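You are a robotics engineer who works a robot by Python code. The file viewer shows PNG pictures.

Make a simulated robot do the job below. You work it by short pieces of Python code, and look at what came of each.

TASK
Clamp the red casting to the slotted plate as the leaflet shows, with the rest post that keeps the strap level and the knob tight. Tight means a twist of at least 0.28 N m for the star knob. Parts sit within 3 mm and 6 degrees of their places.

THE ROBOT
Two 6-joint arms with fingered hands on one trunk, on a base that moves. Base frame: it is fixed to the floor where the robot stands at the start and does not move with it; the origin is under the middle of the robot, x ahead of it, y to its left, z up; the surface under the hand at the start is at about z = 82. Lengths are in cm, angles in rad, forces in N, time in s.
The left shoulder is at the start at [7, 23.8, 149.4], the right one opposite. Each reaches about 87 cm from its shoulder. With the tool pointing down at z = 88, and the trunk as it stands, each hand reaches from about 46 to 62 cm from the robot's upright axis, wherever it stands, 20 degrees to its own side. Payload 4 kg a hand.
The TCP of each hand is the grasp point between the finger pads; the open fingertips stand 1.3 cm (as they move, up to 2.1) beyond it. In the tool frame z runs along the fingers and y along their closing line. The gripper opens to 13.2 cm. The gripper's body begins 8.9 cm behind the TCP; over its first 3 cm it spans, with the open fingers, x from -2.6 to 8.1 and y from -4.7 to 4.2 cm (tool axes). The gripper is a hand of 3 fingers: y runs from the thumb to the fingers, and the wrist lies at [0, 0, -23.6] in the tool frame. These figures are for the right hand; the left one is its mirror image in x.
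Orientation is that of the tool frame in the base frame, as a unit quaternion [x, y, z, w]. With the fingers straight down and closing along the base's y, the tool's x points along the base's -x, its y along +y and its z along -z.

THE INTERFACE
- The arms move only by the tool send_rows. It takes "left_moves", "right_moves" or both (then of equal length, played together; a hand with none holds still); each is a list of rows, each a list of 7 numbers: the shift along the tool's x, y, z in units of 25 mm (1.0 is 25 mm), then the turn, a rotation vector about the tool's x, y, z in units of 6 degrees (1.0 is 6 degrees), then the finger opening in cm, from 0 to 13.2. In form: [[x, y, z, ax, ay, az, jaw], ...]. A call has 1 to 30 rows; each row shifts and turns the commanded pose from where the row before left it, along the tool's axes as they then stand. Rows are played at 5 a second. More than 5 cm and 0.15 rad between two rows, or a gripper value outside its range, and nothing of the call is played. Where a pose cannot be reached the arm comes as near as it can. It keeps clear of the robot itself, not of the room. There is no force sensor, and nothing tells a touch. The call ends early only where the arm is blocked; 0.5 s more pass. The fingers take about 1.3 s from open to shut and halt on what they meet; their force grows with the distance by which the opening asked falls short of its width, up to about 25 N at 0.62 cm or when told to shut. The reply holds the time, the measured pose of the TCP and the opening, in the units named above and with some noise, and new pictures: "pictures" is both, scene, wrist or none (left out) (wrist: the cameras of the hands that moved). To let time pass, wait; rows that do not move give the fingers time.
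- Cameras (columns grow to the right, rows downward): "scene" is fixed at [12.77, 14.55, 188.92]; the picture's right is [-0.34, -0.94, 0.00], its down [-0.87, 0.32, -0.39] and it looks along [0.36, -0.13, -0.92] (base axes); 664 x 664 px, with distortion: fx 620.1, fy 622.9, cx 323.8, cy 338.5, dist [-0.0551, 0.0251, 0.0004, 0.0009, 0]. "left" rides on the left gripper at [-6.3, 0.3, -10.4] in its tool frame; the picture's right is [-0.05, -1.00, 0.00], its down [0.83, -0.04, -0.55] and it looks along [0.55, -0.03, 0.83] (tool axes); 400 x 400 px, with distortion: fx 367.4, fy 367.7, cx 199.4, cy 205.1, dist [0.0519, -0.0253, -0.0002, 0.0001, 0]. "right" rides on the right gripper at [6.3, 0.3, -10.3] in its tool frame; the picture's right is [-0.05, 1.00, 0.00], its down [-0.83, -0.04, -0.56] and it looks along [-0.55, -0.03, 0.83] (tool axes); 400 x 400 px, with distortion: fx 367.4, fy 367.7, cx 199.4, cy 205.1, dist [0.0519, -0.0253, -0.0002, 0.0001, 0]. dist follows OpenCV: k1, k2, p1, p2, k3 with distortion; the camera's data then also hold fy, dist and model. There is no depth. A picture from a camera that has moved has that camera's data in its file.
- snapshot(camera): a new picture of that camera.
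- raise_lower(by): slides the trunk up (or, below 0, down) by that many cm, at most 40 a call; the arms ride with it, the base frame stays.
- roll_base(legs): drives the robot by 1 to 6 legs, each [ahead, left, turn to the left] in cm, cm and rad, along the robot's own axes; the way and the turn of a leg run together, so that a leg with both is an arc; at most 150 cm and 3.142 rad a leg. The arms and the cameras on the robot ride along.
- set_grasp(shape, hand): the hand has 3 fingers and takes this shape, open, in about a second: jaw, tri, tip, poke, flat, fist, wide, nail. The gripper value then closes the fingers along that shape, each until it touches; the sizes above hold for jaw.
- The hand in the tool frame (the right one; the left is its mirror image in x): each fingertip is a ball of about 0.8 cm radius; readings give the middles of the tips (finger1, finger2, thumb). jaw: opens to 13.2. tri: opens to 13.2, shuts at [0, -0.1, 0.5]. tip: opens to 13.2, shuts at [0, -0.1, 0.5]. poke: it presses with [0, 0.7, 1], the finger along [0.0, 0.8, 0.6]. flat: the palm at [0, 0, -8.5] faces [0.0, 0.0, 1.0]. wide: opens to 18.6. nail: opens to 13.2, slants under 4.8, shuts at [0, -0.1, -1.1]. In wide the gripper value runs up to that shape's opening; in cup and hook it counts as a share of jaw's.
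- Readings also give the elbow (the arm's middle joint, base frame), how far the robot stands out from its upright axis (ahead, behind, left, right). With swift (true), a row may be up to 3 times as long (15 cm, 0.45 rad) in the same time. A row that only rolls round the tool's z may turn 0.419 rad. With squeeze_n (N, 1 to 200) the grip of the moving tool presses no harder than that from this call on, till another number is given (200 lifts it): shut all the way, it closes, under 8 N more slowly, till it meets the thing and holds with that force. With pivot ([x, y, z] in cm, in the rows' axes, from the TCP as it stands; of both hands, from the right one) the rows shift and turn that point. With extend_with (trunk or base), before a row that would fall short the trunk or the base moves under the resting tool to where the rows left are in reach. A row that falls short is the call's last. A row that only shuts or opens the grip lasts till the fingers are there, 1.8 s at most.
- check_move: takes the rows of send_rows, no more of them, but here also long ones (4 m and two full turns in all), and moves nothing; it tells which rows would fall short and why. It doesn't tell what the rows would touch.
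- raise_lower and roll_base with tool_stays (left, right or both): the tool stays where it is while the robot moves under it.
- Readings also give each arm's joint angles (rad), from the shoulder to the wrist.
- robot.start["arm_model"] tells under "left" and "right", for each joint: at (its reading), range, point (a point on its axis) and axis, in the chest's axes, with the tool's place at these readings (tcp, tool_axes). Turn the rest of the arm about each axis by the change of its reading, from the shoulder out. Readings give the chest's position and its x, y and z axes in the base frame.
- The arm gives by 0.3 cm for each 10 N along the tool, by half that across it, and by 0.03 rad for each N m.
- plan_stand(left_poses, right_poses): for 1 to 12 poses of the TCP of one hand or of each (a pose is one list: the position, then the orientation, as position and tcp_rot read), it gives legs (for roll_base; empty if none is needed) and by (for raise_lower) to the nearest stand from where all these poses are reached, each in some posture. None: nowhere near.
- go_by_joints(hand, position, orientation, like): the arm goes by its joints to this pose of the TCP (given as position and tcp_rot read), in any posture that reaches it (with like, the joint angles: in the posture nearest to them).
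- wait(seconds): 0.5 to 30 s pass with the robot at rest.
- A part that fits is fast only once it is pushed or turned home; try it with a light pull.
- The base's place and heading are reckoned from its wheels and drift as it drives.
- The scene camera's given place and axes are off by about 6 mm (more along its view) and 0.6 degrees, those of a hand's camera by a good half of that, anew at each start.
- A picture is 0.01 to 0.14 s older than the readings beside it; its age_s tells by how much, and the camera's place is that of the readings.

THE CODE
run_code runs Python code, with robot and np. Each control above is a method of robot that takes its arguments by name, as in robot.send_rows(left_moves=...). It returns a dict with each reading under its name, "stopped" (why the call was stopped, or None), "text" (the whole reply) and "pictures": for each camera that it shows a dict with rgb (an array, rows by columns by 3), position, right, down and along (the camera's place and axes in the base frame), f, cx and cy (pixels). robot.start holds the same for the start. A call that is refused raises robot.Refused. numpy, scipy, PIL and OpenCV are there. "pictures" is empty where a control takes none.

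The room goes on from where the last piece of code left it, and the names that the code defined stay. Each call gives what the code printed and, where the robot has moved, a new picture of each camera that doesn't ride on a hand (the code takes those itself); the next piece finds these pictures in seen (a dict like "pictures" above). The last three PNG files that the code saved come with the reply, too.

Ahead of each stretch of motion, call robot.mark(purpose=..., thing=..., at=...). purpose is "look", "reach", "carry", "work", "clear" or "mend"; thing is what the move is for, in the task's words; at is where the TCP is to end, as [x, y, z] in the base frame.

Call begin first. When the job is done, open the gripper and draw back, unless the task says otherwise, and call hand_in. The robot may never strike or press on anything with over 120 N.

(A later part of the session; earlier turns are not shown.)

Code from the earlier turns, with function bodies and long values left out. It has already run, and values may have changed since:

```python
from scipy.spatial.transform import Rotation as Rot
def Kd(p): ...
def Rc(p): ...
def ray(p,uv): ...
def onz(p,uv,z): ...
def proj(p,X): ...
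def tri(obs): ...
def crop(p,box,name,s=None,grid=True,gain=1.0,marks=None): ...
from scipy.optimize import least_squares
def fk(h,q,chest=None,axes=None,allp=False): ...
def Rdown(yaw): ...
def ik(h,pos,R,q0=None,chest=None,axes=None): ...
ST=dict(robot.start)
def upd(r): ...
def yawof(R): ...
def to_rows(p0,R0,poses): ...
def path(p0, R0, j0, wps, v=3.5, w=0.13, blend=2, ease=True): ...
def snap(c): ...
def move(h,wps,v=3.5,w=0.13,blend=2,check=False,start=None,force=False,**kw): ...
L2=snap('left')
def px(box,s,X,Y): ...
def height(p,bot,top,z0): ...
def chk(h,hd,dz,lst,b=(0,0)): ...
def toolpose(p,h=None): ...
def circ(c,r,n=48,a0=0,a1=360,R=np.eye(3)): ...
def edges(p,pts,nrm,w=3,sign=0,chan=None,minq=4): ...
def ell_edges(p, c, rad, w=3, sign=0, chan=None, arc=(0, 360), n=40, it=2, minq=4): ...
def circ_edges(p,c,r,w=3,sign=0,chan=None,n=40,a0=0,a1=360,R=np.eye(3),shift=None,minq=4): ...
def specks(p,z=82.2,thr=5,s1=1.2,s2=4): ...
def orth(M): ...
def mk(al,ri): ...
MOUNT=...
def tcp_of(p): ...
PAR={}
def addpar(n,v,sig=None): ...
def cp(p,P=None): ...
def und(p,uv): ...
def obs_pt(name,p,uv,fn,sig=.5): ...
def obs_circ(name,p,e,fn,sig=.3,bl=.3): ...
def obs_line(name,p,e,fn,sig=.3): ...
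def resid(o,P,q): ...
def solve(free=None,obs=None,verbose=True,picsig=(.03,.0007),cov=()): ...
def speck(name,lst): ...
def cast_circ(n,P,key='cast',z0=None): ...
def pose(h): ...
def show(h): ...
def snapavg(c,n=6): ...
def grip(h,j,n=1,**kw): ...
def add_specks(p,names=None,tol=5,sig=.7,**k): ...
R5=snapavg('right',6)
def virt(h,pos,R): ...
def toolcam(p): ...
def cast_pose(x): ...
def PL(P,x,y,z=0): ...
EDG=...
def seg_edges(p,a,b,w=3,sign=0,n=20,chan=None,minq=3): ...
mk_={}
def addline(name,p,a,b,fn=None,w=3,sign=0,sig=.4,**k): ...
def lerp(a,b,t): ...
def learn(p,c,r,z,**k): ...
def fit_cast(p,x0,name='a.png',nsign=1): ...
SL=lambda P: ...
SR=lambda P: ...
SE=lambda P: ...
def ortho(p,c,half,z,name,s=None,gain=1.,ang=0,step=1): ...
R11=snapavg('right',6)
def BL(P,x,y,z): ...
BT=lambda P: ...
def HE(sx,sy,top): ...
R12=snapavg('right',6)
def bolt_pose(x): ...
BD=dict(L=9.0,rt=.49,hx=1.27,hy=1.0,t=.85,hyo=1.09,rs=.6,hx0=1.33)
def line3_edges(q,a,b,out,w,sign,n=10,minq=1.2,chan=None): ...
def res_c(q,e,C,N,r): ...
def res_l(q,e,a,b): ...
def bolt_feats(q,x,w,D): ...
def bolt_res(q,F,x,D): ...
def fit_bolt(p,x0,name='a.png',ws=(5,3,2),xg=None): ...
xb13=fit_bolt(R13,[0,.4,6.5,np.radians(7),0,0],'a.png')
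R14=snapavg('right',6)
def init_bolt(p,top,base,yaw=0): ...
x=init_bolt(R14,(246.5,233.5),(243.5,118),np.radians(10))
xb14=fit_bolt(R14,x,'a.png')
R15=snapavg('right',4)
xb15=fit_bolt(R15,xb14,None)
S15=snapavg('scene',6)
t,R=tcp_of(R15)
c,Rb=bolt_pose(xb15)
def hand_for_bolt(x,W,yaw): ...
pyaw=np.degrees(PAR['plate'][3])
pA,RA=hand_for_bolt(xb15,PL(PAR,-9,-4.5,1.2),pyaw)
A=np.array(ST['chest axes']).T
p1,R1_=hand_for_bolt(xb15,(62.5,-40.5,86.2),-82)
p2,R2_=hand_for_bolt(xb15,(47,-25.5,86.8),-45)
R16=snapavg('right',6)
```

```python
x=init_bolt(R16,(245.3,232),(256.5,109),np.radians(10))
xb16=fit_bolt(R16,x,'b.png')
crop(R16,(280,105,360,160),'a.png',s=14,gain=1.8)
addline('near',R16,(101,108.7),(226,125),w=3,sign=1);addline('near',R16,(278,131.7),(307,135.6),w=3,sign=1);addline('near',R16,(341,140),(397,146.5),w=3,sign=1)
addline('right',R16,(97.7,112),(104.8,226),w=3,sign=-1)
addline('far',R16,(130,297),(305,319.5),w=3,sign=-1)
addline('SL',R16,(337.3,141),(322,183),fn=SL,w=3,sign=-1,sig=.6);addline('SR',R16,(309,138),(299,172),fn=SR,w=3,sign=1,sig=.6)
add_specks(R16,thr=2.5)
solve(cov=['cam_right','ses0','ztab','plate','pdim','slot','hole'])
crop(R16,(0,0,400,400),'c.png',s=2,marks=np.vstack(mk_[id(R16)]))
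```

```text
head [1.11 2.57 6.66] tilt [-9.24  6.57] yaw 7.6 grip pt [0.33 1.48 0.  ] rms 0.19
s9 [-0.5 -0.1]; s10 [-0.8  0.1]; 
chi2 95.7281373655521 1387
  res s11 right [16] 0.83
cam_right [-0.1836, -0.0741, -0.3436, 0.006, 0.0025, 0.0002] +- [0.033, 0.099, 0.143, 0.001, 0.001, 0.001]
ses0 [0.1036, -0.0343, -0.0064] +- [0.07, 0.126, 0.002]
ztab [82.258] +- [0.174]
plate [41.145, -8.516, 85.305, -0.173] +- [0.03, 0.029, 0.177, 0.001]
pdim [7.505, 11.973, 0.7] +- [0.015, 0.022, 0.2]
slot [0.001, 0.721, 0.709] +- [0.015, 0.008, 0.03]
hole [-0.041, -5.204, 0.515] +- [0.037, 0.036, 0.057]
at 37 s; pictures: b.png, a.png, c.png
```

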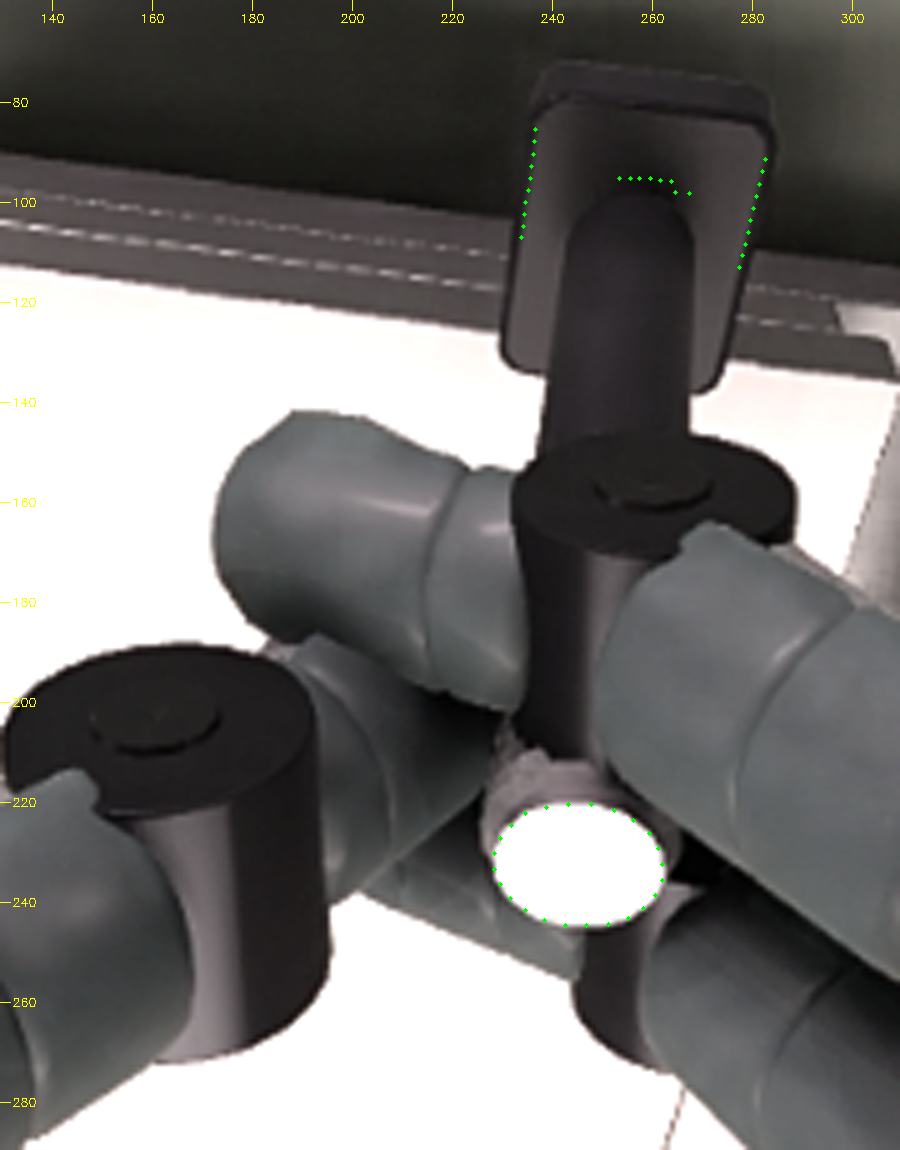

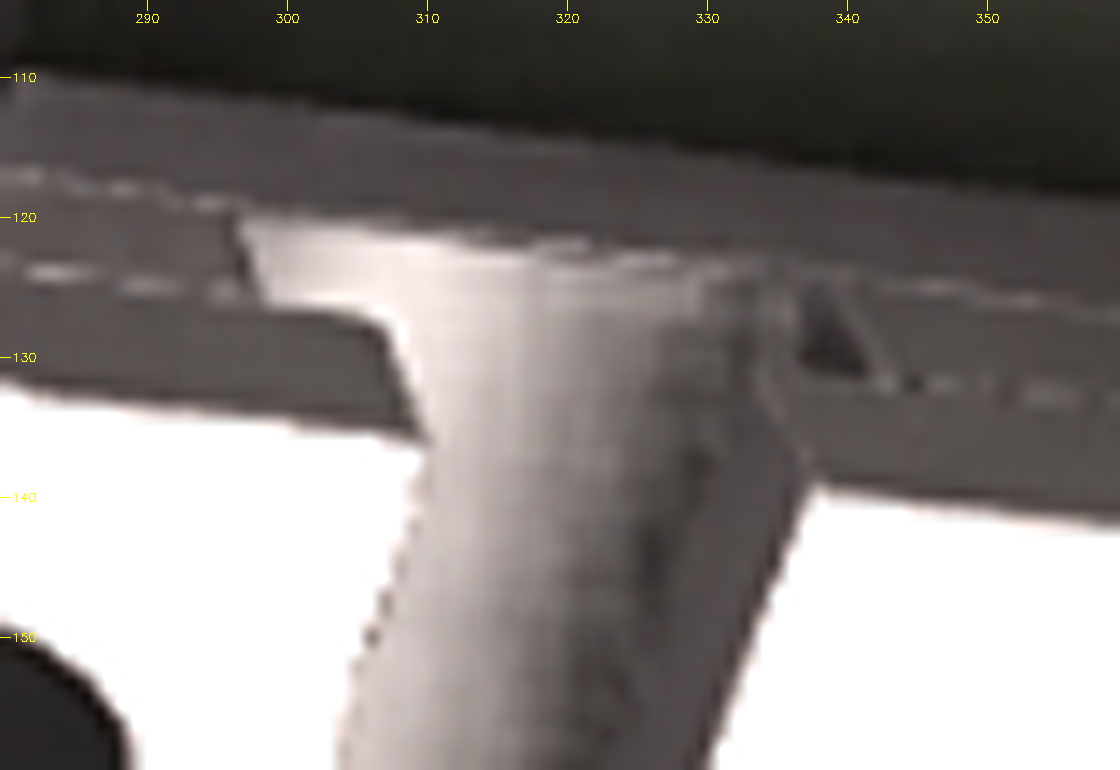

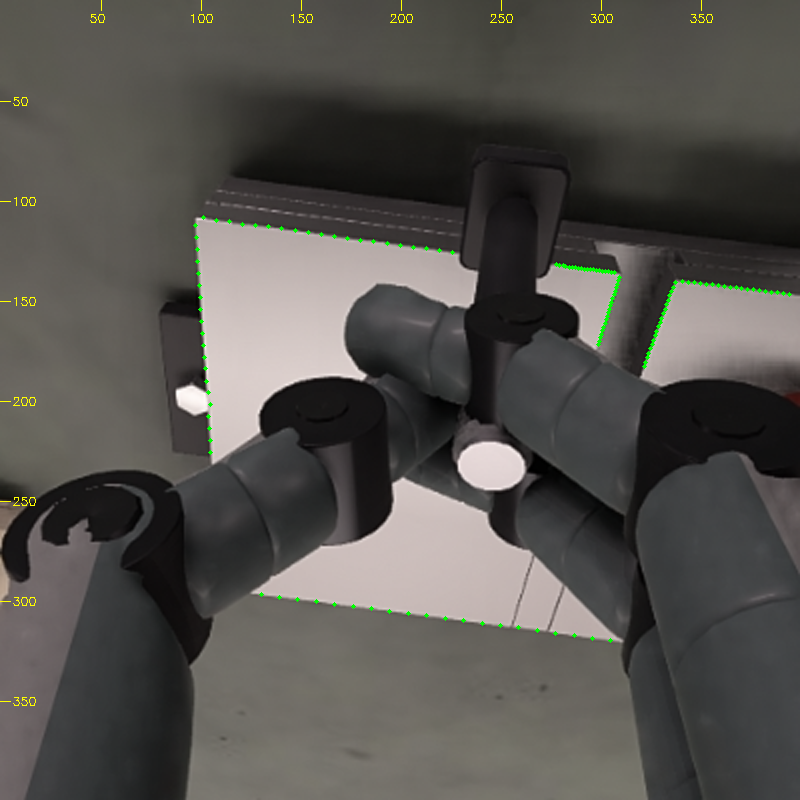

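```python
def inplate(X):
    c=PAR['plate']; return Rot.from_euler('z',-c[3]).as_matrix()@(np.array(X)-c[:3])
def onface(p,uv,x=-7.505):
    o,v=ray(cp(p),uv); a=PL(PAR,x,0);n=PL(PAR,1,0)-PL(PAR,0,0); return inplate(o+v*((a-o)@n)/(v@n))
b=(280,105)
for n,XY in [('floorR',(240,214)),('floor mid',(500,246)),('floorL',(835,280)),('lipR',(268,304)),('lipL',(878,380)),('neckR',(385,325)),('topR',(428,440)),('topL',(815,488)),('bottom',(560,140))]: print(n,onface(R16,px(b,14,*XY)))
print('table',PAR['ztab']-PAR['plate'][2])
# outline model of the bolt
BO=dict(L=8.95,rt=.49,hx=1.4,hy=1.09,t=.85,z0=.05,rs=.6)
def bolt_lines(q,x,D):
    c,R=bolt_pose(x); T=lambda *v:c+R@np.array(v,float); o=R.T@(q['position']-c); Ls={}
    Ls['n']=(T(-D['hx'],-.7,D['z0']),T(-D['hx'],.7,D['z0']),-R[:,0])
    for k,s in(('l',1),('r',-1)):
        z=D['z0'] if o[1]*s>D['hy'] else D['t']
        Ls[k]=(T(-.9,s*D['hy'],z),T(.9,s*D['hy'],z),s*R[:,1])
        Ls['f'+k]=(T(D['hx'],s*.74,D['t']),T(D['hx'],s*.86,D['t']),R[:,0])
        d=np.hypot(o[0],o[1]); a=np.arctan2(o[1],o[0])-s*np.arccos(D['rs']/d); n=np.array([np.cos(a),np.sin(a),0])
        Ls['s'+k]=(T(*(n*D['rs']+[0,0,1.5])),T(*(n*D['rs']+[0,0,3.6])),R@n)
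    return Ls,(T(0,0,D['L']),R[:,2],D['rt']),R
def bolt_feats2(q,x,w,D,skip=()):
    Ls,(C,N,r),R=bolt_lines(q,x,D); F={'top':circ_edges(q,C,r,w=w,sign=-1,R=R,n=24,minq=3)}
    for k,(a,b,o) in Ls.items():
        if k in skip: continue
        F[k]=line3_edges(q,a,b,o,min(w,2.5),0 if k=='n' else 1,n=3 if k[0]=='f' else 12,minq=1.)
    return F
def bolt_res2(q,F,x,D):
    Ls,(C,N,r),R=bolt_lines(q,x,D)
    return np.concatenate([res_c(q,F['top'],C,N,r)]+[res_l(q,F[k],Ls[k][0],Ls[k][1])*(.5 if k[0]=='s' else 1) for k in F if k!='top'])
def known_bolt(p):
    t,R=tcp_of(p); d=PAR['pic%d'%id(p)][:3] if 'pic%d'%id(p) in PAR else 0; c=R.T@(BL(PAR,0,0,0)-t-d); Rb=R.T@Rot.from_euler('z',PAR['bolt'][2]).as_matrix()
    return np.r_[c,least_squares(lambda y:(bolt_pose(np.r_[c,y])[1]-Rb).ravel(),[0,0,0]).x]
data=[(toolcam(p),known_bolt(p)) for p in(R11,R12)]
ks=['L','rt','hx','hy','t','rs']
for it in range(2):
    Fs=[bolt_feats2(q,x,2.5,BO) for q,x in data]
    def f(y): 
        D=dict(BO,**dict(zip(ks,y))); return np.r_[np.concatenate([bolt_res2(q,F,x+np.r_[y[6+3*i:8+3*i],0,0,0,y[8+3*i]],D) for i,((q,x),F) in enumerate(zip(data,Fs))])/.3,y[6:]/.03]
    s=least_squares(f,[BO[k] for k in ks]+[0]*6,loss='soft_l1'); BO.update(zip(ks,s.x)); print(np.round(s.x,3).tolist(),np.abs(s.fun).mean()*.3)
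def fit_bolt2(p,x0,name='a.png',ws=(4,3,2),skip=(),extra=None):
    q=toolcam(p); x=np.array(x0,float)
    for w in ws:
        F=bolt_feats2(q,x,w,BO,skip)
        def f(y):
            r=bolt_res2(q,F,y[:6],dict(BO,rt=BO['rt']+y[6],hy=BO['hy']+y[7]))/.4
            return np.r_[r,y[6]/.002,y[7]/.003,[] if extra is None else extra(y[:6])]
        s=least_squares(f,np.r_[x,0,0],loss='soft_l1'); x=s.x[:6]
    c,R=bolt_pose(x); g=c+R[:,2]*(-c[2]/R[2,2])
    if name: crop(p,(170,50,340,270),name,s=5,gain=1.7,marks=np.vstack([e for e in F.values() if len(e)]))
    t,Rt=tcp_of(p); W=Rot.from_euler('z',-PAR['plate'][3]).as_matrix()@Rt@R
    print('head',c,'tilt',np.degrees(x[3:5]),'yaw %.1f'%np.degrees(x[5]),'grip pt',g,'rms %.2f'%(np.sqrt(np.mean(s.fun**2))*.4),'| in plate',inplate(t+Rt@c),'rot',np.degrees(Rot.from_matrix(W).as_rotvec())); return x
fit_bolt2(R12,data[1][1],'a.png');print(data[1][1])
fit_bolt2(R15,xb15,'c.png')
xb16=fit_bolt2(R16,xb16,'b.png')
```

```text
floorR [-7.5  -1.17 -1.95]
floor mid [-7.5  -0.11 -1.95]
floorL [-7.5   1.25 -2.03]
lipR [-7.5  -1.17 -1.09]
lipL [-7.5   1.21 -1.09]
neckR [-7.5  -0.72 -1.03]
topR [-7.5  -0.72 -0.03]
topL [-7.5   0.73 -0.03]
bottom [-7.5   0.35 -3.16]
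table [-3.05]
[8.903, 0.492, 1.402, 1.094, 0.69, 0.546, -0.048, -0.008, 0.003, -0.046, -0.019, 0.002] 0.18579370971385298
[8.903, 0.493, 1.402, 1.093, 0.693, 0.546, -0.047, -0.01, 0.001, -0.046, -0.018, 0.001] 0.19758013678193934
head [-0.09  0.15  6.32] tilt [ 0.21 -0.12] yaw 0.5 grip pt [-0.08  0.17  0.  ] rms 0.18 | in plate [ 26.96 -30.29  -3.05] rot [ -0.05   0.02 -68.63]
[-0.04  0.17  6.32  0.   -0.    0.  ]
head [0.45 1.94 6.67] tilt [-4.82  2.97] yaw 8.8 grip pt [0.1  1.38 0.  ] rms 0.18 | in plate [ 28.26 -29.12  -1.45] rot [  6.28   0.18 -76.91]
head [1.37 2.59 6.43] tilt [-9.45  8.32] yaw 7.3 grip pt [0.42 1.52 0.  ] rms 0.42 | in plate [-9.79 -4.05  1.25] rot [4.   5.83 1.67]
at 37 s; pictures: a.png, c.png, b.png
```

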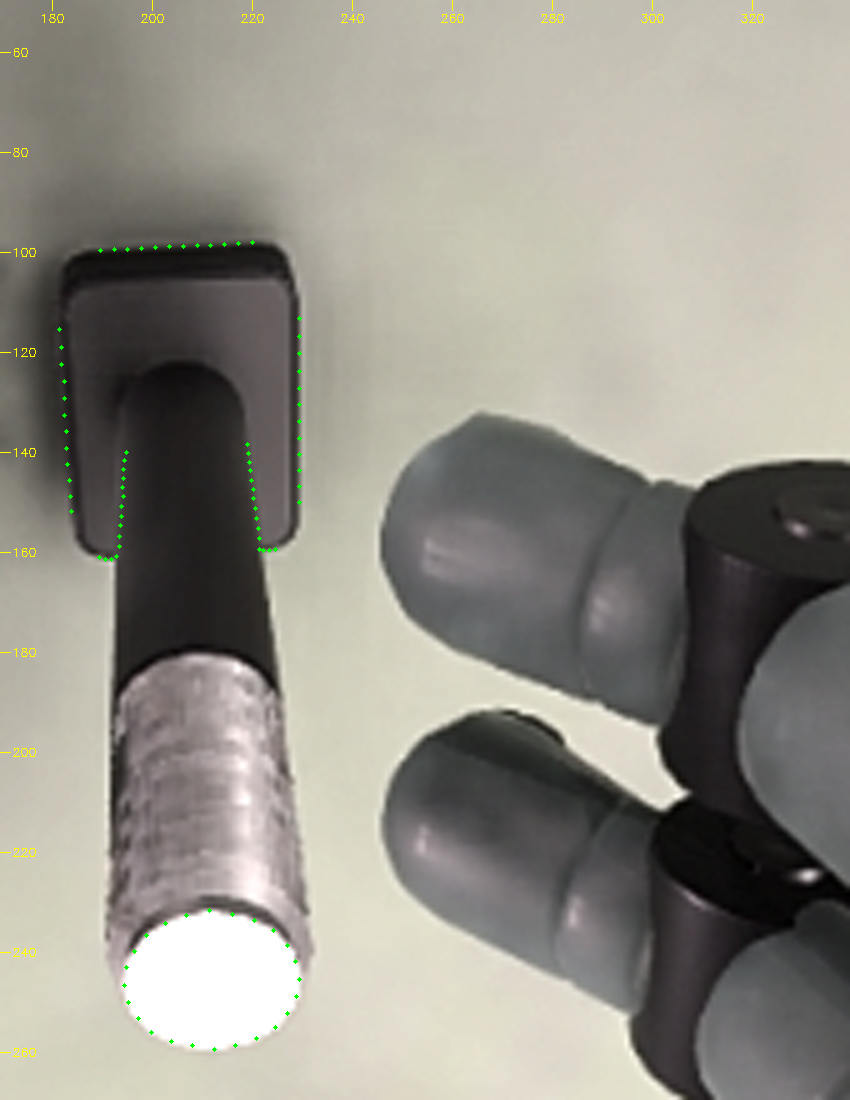

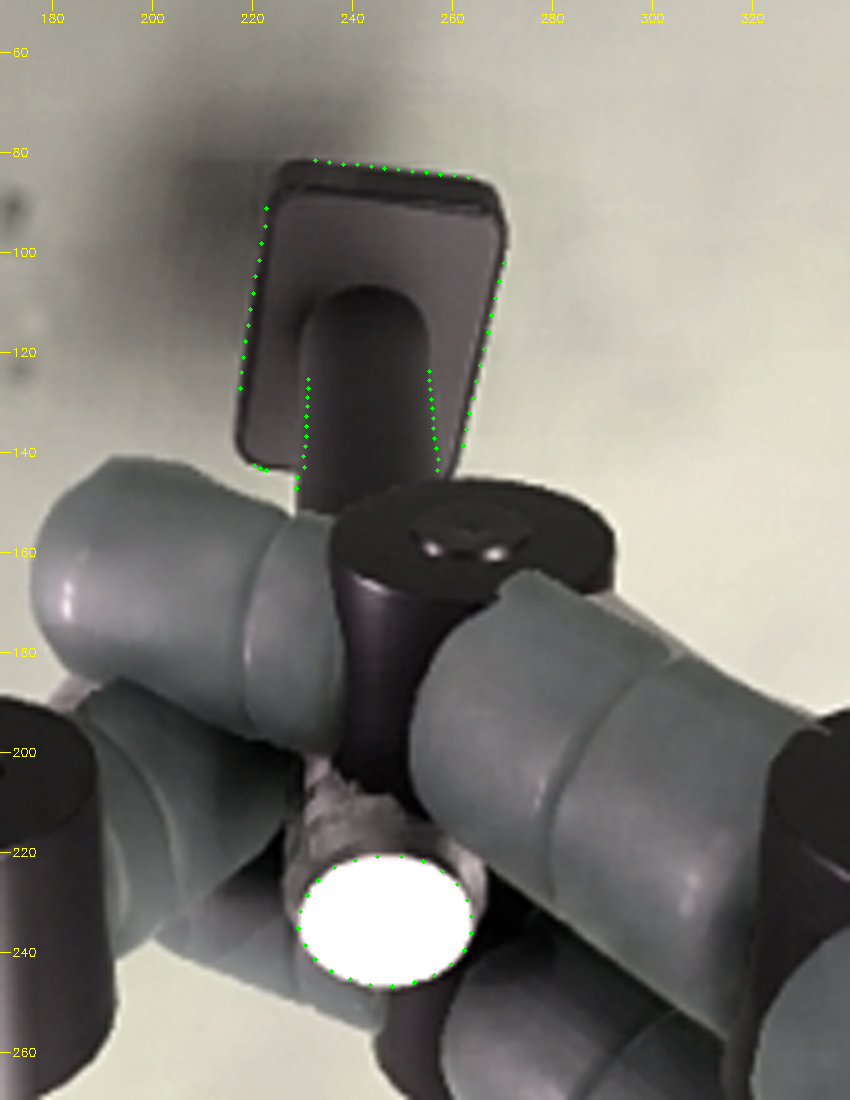

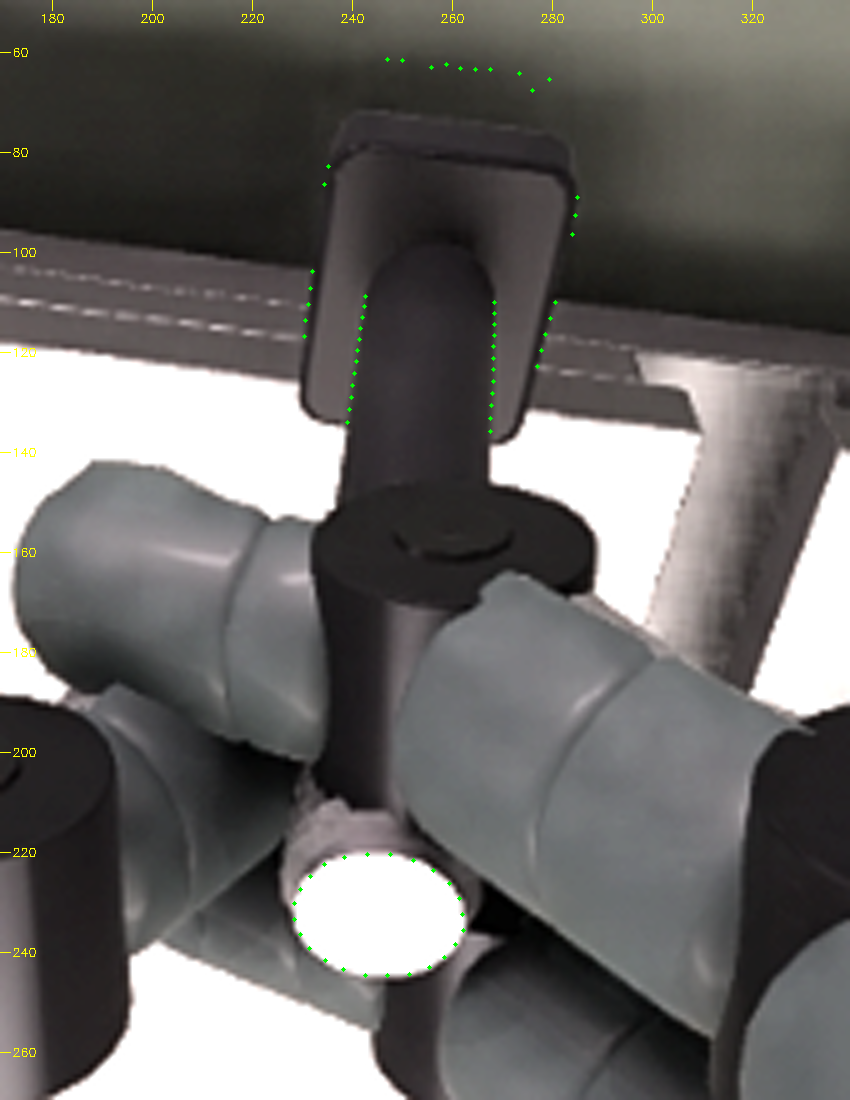

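```python
def init_bolt2(p,top,nearmid,yaw,z=6.65):
    q=toolcam(p)
    def f(y):
        c,R=bolt_pose(np.r_[y,yaw]); return np.r_[proj(q,c+R@[0,0,BO['L']])-top,proj(q,c+R@[-BO['hx'],0,BO['z0']])-nearmid,(c[2]-z)*10]
    return np.r_[least_squares(f,[0,1,6.5,0,0]).x,yaw]
x=init_bolt2(R16,(245.3,232),(261.5,73.5),np.radians(8));print(x)
xb16=fit_bolt2(R16,x,'b.png',ws=(2.5,2,2))
S16=snapavg('scene',8)
def bolt_marks(p,x,S):
    t,R=tcp_of(p);c,Rb=bolt_pose(x);return proj(cp(S),[t+R@(c+Rb@v) for v in [(0,0,8.9)]+[(a*1.35,b*1.05,.7) for a in(-1,1) for b in(-1,1)]])
crop(S16,(395,390,475,470),'a.png',s=12,gain=1.5,marks=bolt_marks(R16,xb16,S16))
```

```text
[ 0.87  2.56  6.65 -0.16  0.1   0.14]
head [0.89 2.57 6.61] tilt [-9.15  5.83] yaw 7.6 grip pt [0.21 1.5  0.  ] rms 0.37 | in plate [-9.3  -4.02  1.09] rot [4.05 3.34 1.43]
at 37 s; pictures: b.png, a.png
```

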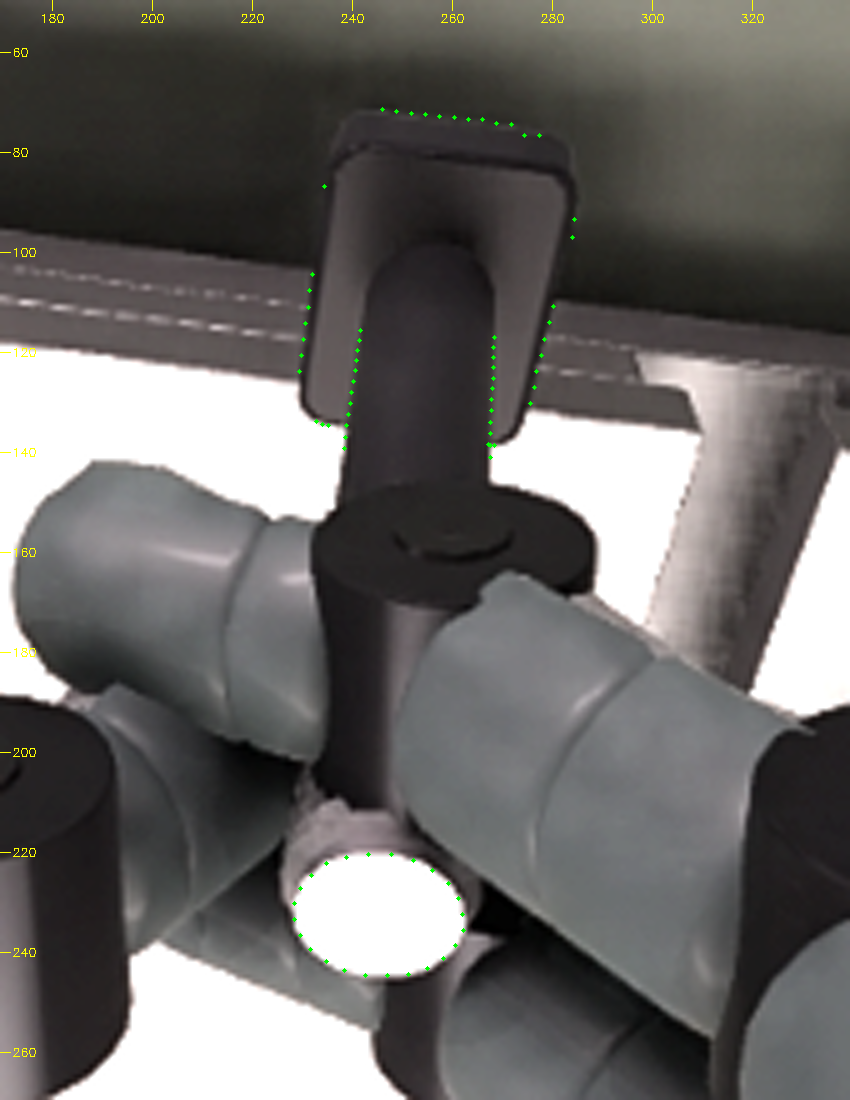

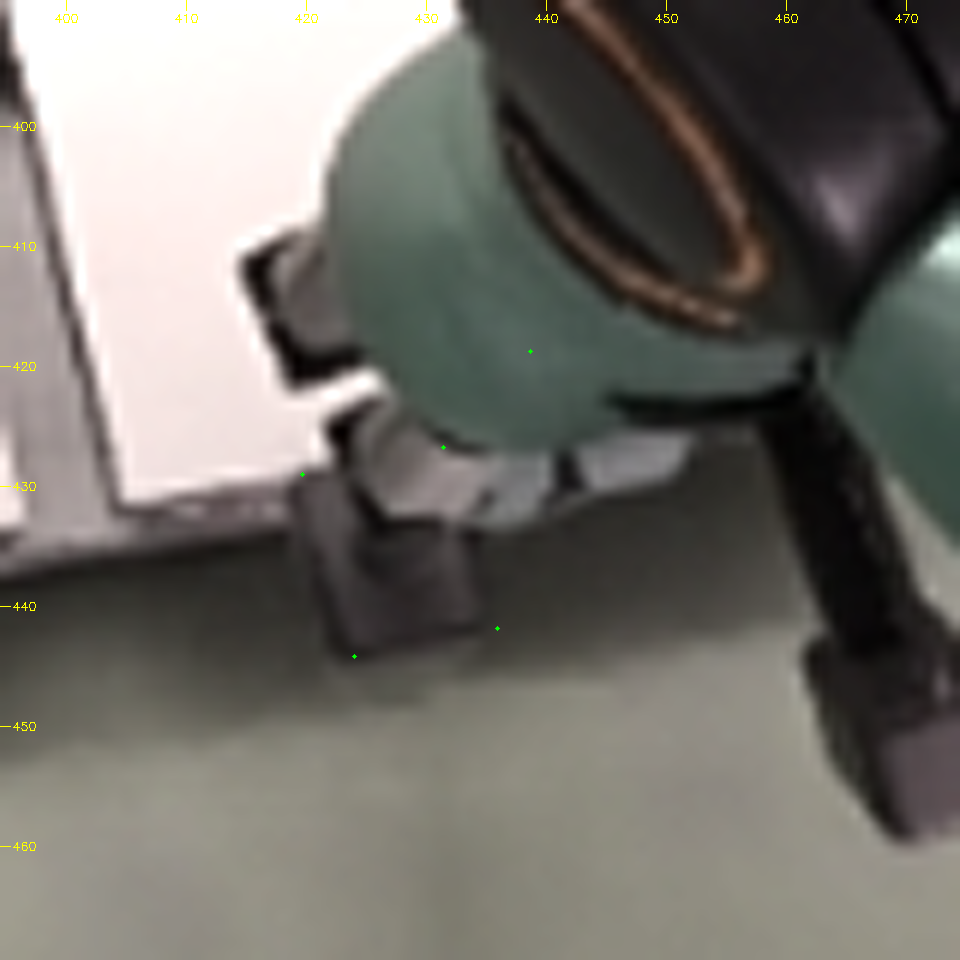

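```python
pyaw=np.degrees(PAR['plate'][3]);A=np.array(ST['chest axes']).T
for W in [PL(PAR,-9.4,0,-1.87),PL(PAR,-8.5,0,-1.87),PL(PAR,0,0,-1.9)]:
    p_,R_=hand_for_bolt(xb16,W,pyaw); q_,e_=ik('right',p_,R_,q0=[0,0,0,1.8,0,-1.6,-1],chest=ST['chest position'],axes=A);print(p_,np.round(q_,3).tolist(),e_)
t,R=pose('right');print(np.round(ik('right',t,R,q0=[0,0,0,1.8,0,-1.6,-1],chest=ST['chest position'],axes=A)[0],3).tolist(),ST['right_joint angles'])
wp=[(*hand_for_bolt(xb16,PL(PAR,-9.6,-2,0),pyaw),0),(*hand_for_bolt(xb16,PL(PAR,-9.4,0,-1.87),pyaw),0,1.)]
move('right',wp,v=1.5,w=.05,check=True)
```

```text
[32.02 -8.38 90.43] [-0.514, -0.401, 0.0, 2.055, -0.525, -1.455, -1.301] 0.09789057836717825
[32.91 -8.54 90.43] [-0.488, -0.376, 0.0, 2.043, -0.512, -1.475, -1.289] 2.3865704963424714e-14
[ 41.28 -10.    90.4 ] [-0.242, -0.117, 0.0, 1.898, -0.3, -1.623, -1.184] 2.764661869538682e-14
[-0.56, -0.114, 0.0, 2.221, -0.191, -1.636, -1.235] [-0.571, -0.124, 0.0, 2.229, -0.201, -1.63, -1.241]
NOT MOVED 7 right hand would fall short: row 2, 3, 4, 5, 6 (row 2: the arm would meet the robot's body; short by 1.0 cm and 0.035 rad; no clear posture reaches the last pose from here; it does with the base 7.1 cm ahead and 7.1 to the left; it does with the tool turned by [0.192, 0.175, -0.017] rad about the base axes; with extend_with the robot looks for a place from which the rows are in reach)
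right fingertips at the last pose, as now bent (base frame): [[30.7, -8.3, 90.1], [33.1, -7.9, 90.1], [31.9, -8.0, 90.3]]
at 37 s; pictures: scene
```

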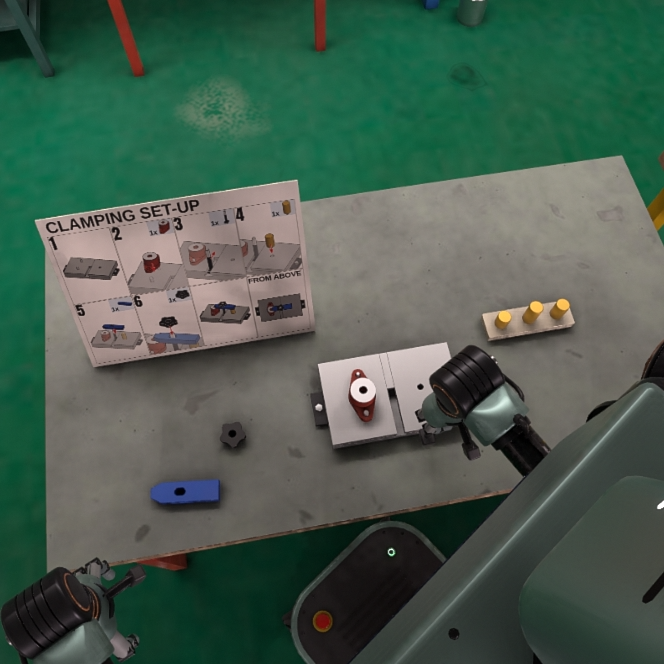

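```python
hd=ST['robot x, y, heading'][2];A2=Rot.from_euler('z',hd).as_matrix()
ch=np.array(ST['chest position'])+A2@[-6,4,0]
for W in [PL(PAR,-9.4,0,-1.87),PL(PAR,0,0,-1.9)]:
    p_,R_=hand_for_bolt(xb16,W,pyaw); q_,e_=ik('right',p_,R_,q0=[0,0,0,1.8,0,-1.6,-1],chest=ch,axes=A);print(p_,np.round(q_,3).tolist(),round(e_,2))
for pos,yaw in [((44.4,-43.7,86.5),-100),((40.2,-13.6,88),-100),((40.2,-13.6,95),-100)]:
    print(ik('right',np.array(pos),Rdown(yaw),q0=[0,0,0,1.8,0,-1.6,0],chest=ch,axes=A))
r=upd(robot.roll_base(legs=[[-6,4,0]],tool_stays='right'));print(r['text'])
R17=snapavg('right',6)
crop(R17,(0,0,400,400),'a.png',s=3)
```

```text
[32.02 -8.38 90.43] [-0.304, -0.171, 0.0, 1.945, -0.348, -1.601, -1.205] 0.0
[ 41.28 -10.    90.4 ] [-0.054, 0.037, 0.0, 1.724, -0.15, -1.647, -1.145] 0.0
(array([-0.21,  0.9 ,  0.  ,  1.13,  1.03, -1.11,  0.19]), np.float64(3.917751355251146e-11))
(array([-0.11,  0.27,  0.  ,  1.68,  0.27, -1.57,  0.6 ]), np.float64(1.3752647343806121e-11))
(array([-0.11,  0.34,  0.  ,  1.89,  0.35, -1.77,  0.68]), np.float64(3.255580988932179e-14))
clock: 39.7
left_position: [15.04, 44.25, 95.11]
left_tcp_rot: [0.622, 0.783, 0.003, 0.0]
left_grip_width: 7.99
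left_shape: jaw
left_fingertips: [[-1.19, 4.8, 0.54], [1.2, 4.85, 0.49], [0.0, -4.89, 0.38]]
left_joint angles: [-0.155, 0.316, 0.0, 1.958, 0.316, -1.778, -0.049]
left_elbow: [-15.34, 34.52, 115.06]
right_position: [31.92, -12.8, 92.97]
right_tcp_rot: [0.011, 0.999, -0.041, 0.026]
right_grip_width: 0.0
right_shape: jaw
right_fingertips: [[1.23, -0.16, 0.11], [-1.19, 0.4, 0.25], [0.1, 0.17, 0.01]]
right_joint angles: [-0.367, 0.11, 0.0, 2.1, 0.007, -1.717, -1.115]
right_elbow: [1.95, -24.52, 114.68]
trunk travel left (down, up): [-90.0, 4.0]
robot x, y, heading: [-7.32, 1.3, 0.399]
stands out: [44.3, 26.5, 39.9, 32.8]
chest position: [-6.92, 1.56, 145.42]
chest axes: [[0.923, 0.3847, -0.0014], [-0.3847, 0.923, 0.0], [0.0013, 0.0005, 1.0]]
at 40 s; pictures: scene, a.png
```

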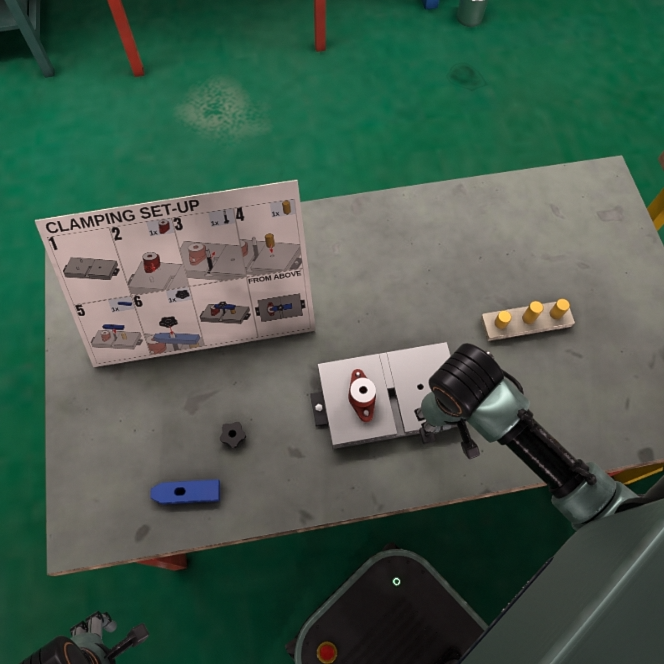

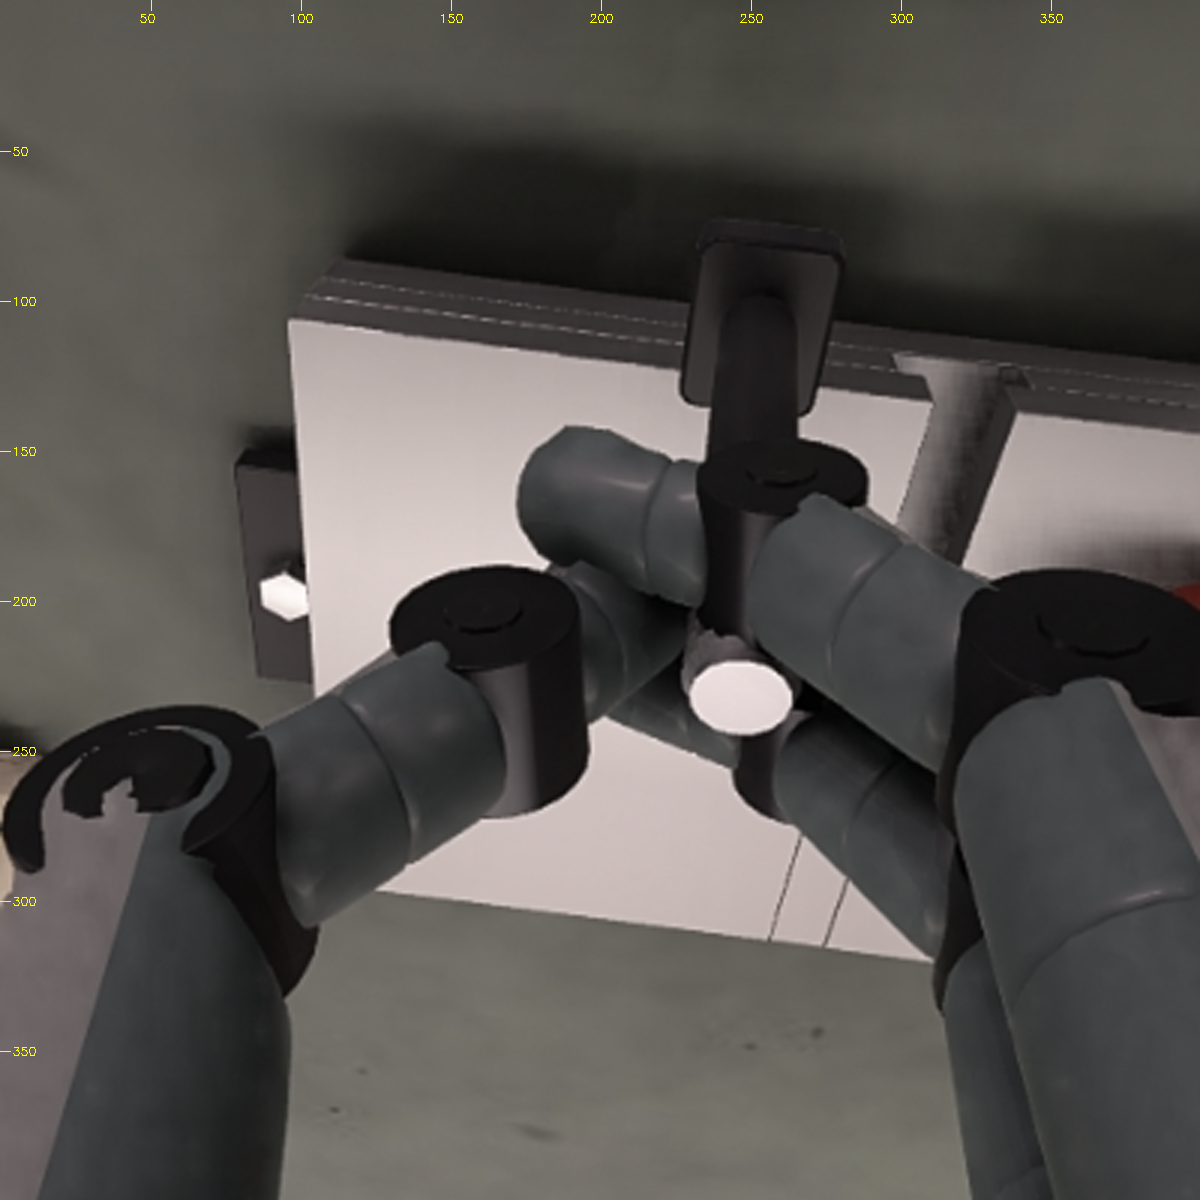

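```python
SES=2;R17['ses']=2;addpar('ses2',np.zeros(3),[.5,.5,.01])
def tcp_of(p,pic=False):
    t,Rm=MOUNT[p['cam']]; R=Rc(p)@Rm.T; o=np.array(p['position'],float)
    k='pic%d'%id(p)
    if pic and k in PAR: o=o+PAR[k][:3]; R=Rot.from_rotvec(PAR[k][3:]).as_matrix()@R
    o=o-R@t; k='ses%d'%p.get('ses',SES)
    if k in PAR:
        A=Rot.from_rotvec([0,0,PAR[k][2]]).as_matrix(); o=A@o+[PAR[k][0],PAR[k][1],0]; R=A@R
    return o,R
def toolcam(p):
    t,Rm=MOUNT[p['cam']]; d=PAR['cam_'+p['cam']]; q=dict(p)
    q['position']=t+Rm@d[:3]; q['R']=Rm@Rot.from_rotvec(d[3:]).as_matrix(); q['right'],q['down'],q['along']=q['R'].T; return q
def virt(h,pos,R):
    q=toolcam(R5 if h=='right' else L2); q['position']=np.array(pos)+R@q['position']; q['R']=R@q['R']; q['right'],q['down'],q['along']=q['R'].T; return q
PE=dict(EDG,SL=SL,SR=SR)
def auto_plate(p,w=4,only=None,minq=10):
    q=cp(p); d=PAR['pdim']; s=PAR['slot']; used=[]
    segs={'far':((d[0],-11.7),(d[0],11.7),(1,0)),'near':((-d[0],-11.7),(-d[0],11.7),(-1,0)),'left':((-7.3,d[1]),(7.3,d[1]),(0,1)),'right':((-7.3,-d[1]),(7.3,-d[1]),(0,-1)),'SL':((-7.3,s[1]),(.5,s[1]),(0,-1)),'SR':((-7.3,-s[1]),(.5,-s[1]),(0,1))}
    for k,(a,b,o) in segs.items():
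        if only and k not in only: continue
        A_,B_=PL(PAR,*a),PL(PAR,*b); P=A_+np.linspace(0,1,80)[:,None]*(B_-A_); Y=(P-q['position'])@q['R']
        ok=(Y[:,2]>3)&(np.abs(Y[:,:2]/Y[:,2:]).max(1)<.56)
        if ok.sum()<6: continue
        e=line3_edges(q,P[ok][0],P[ok][-1],PL(PAR,*o)-PL(PAR,0,0),w,-1,n=50,minq=minq)
        if len(e)<8: continue
        r=res_l(q,e,A_,B_); t=np.arange(len(e)); best=None
        tt=np.linalg.norm(e-e[0],axis=1)
        for i in range(0,len(e)-4):
            for j in range(i+4,len(e),2):
                sl=(r[j]-r[i])/(tt[j]-tt[i])
                if abs(sl)>.025: continue
                m=np.abs(r-r[i]-sl*(tt-tt[i]))<.3
                if best is None or m.sum()>best.sum(): best=m
        if best is None or best.sum()<8: continue
        obs_line(k,p,e[best],PE[k],.6 if k[0]=='S' else .4); used.append(e[best]); print(k,best.sum(),'%.2f'%r[best].mean(),end='; ')
    print(); mk_[id(p)]=used
auto_plate(R17,w=5);add_specks(R17,thr=2.5)
solve(cov=['cam_right','ses2','plate'])
crop(R17,(0,0,400,400),'a.png',s=2,marks=np.vstack(mk_[id(R17)]))
x=init_bolt2(R17,(246.5,232),(258,74),np.radians(8))
xb17=fit_bolt2(R17,x,'b.png',ws=(2.5,2,2))
```

```text
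far 30 -0.37; near 34 -1.56; right 26 -1.03; SL 19 -1.77; SR 14 -1.76; 
s9 [ 0.4 -0.2]; s10 [ 0.3 -0. ]; 
chi2 97.19738803032178 1514
  res s11 right [16] 0.81
cam_right [-0.1841, -0.0696, -0.3417, 0.0063, 0.0026, 0.0002] +- [0.033, 0.099, 0.143, 0.001, 0.001, 0.001]
ses2 [0.039, -0.2215, 0.0035] +- [0.051, 0.081, 0.002]
plate [41.142, -8.518, 85.313, -0.173] +- [0.029, 0.028, 0.176, 0.001]
head [0.87 2.41 6.66] tilt [-7.86  5.67] yaw 7.7 grip pt [0.2  1.49 0.  ] rms 0.34 | in plate [-9.07 -4.08  0.97] rot [2.76 3.03 1.14]
at 40 s; pictures: a.png, b.png
```

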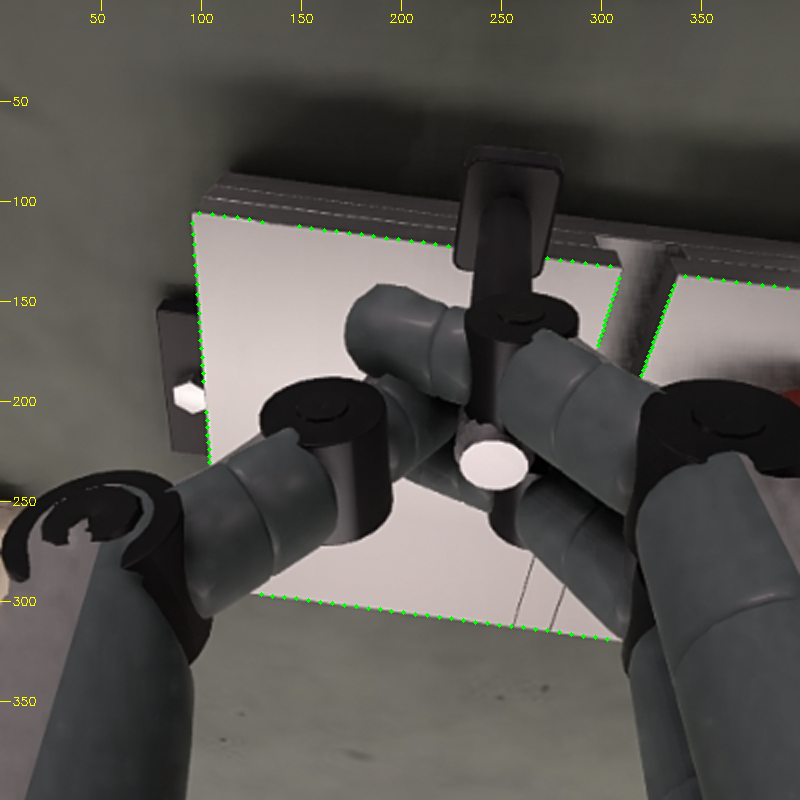

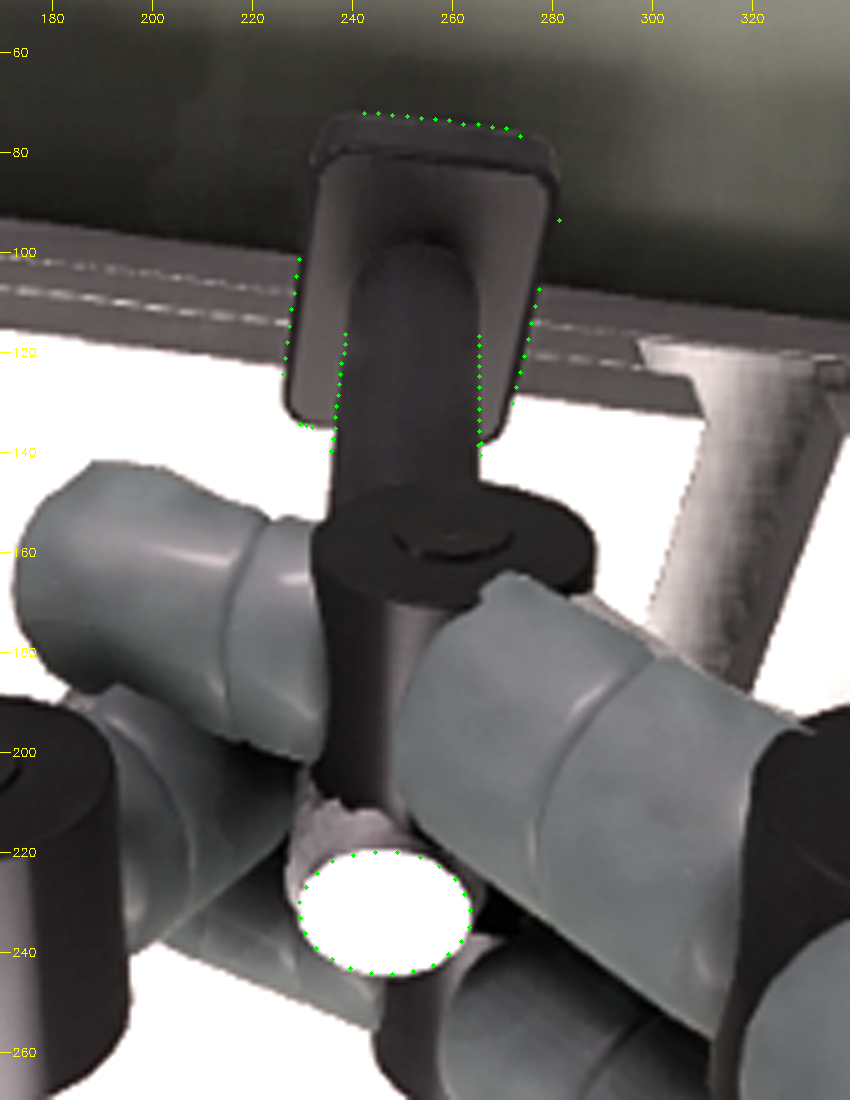

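```python
pyaw=np.degrees(PAR['plate'][3])
wp=[(*hand_for_bolt(xb17,PL(PAR,-9.6,-2,0),pyaw),0),(*hand_for_bolt(xb17,PL(PAR,-9.4,0,-1.87),pyaw),0,1.)]
r=move('right',wp,v=1.5,w=.05)
R18=snapavg('right',8);S18=snapavg('scene',10);print(ST['right_fingertips'])
crop(R18,(0,0,400,400),'a.png',s=3,gain=1.3)
xb18=fit_bolt2(R18,xb17,'b.png',ws=(3,2,2))
crop(S18,(370,400,440,470),'c.png',s=14,gain=1.7,marks=bolt_marks(R18,xb18,S18))
```

```text
right [31.73 -8.4  90.34] yaw -2.4 z-axis [0.096, -0.139, -0.986] read [31.88, -8.37, 90.29] grip 0.0 q [-0.332, -0.162, 0.0, 1.972, -0.316, -1.588, -1.206] t 42.1
[[1.19, -0.26, 0.19], [-1.23, 0.25, 0.43], [0.1, 0.17, 0.01]]
head [0.69 2.49 6.88] tilt [-9.16  5.61] yaw -0.6 grip pt [0.01 1.38 0.  ] rms 0.67 | in plate [-9.48  0.01 -2.17] rot [ 1.39 -0.09  8.59]
at 42 s; pictures: scene, a.png, b.png, c.png
```

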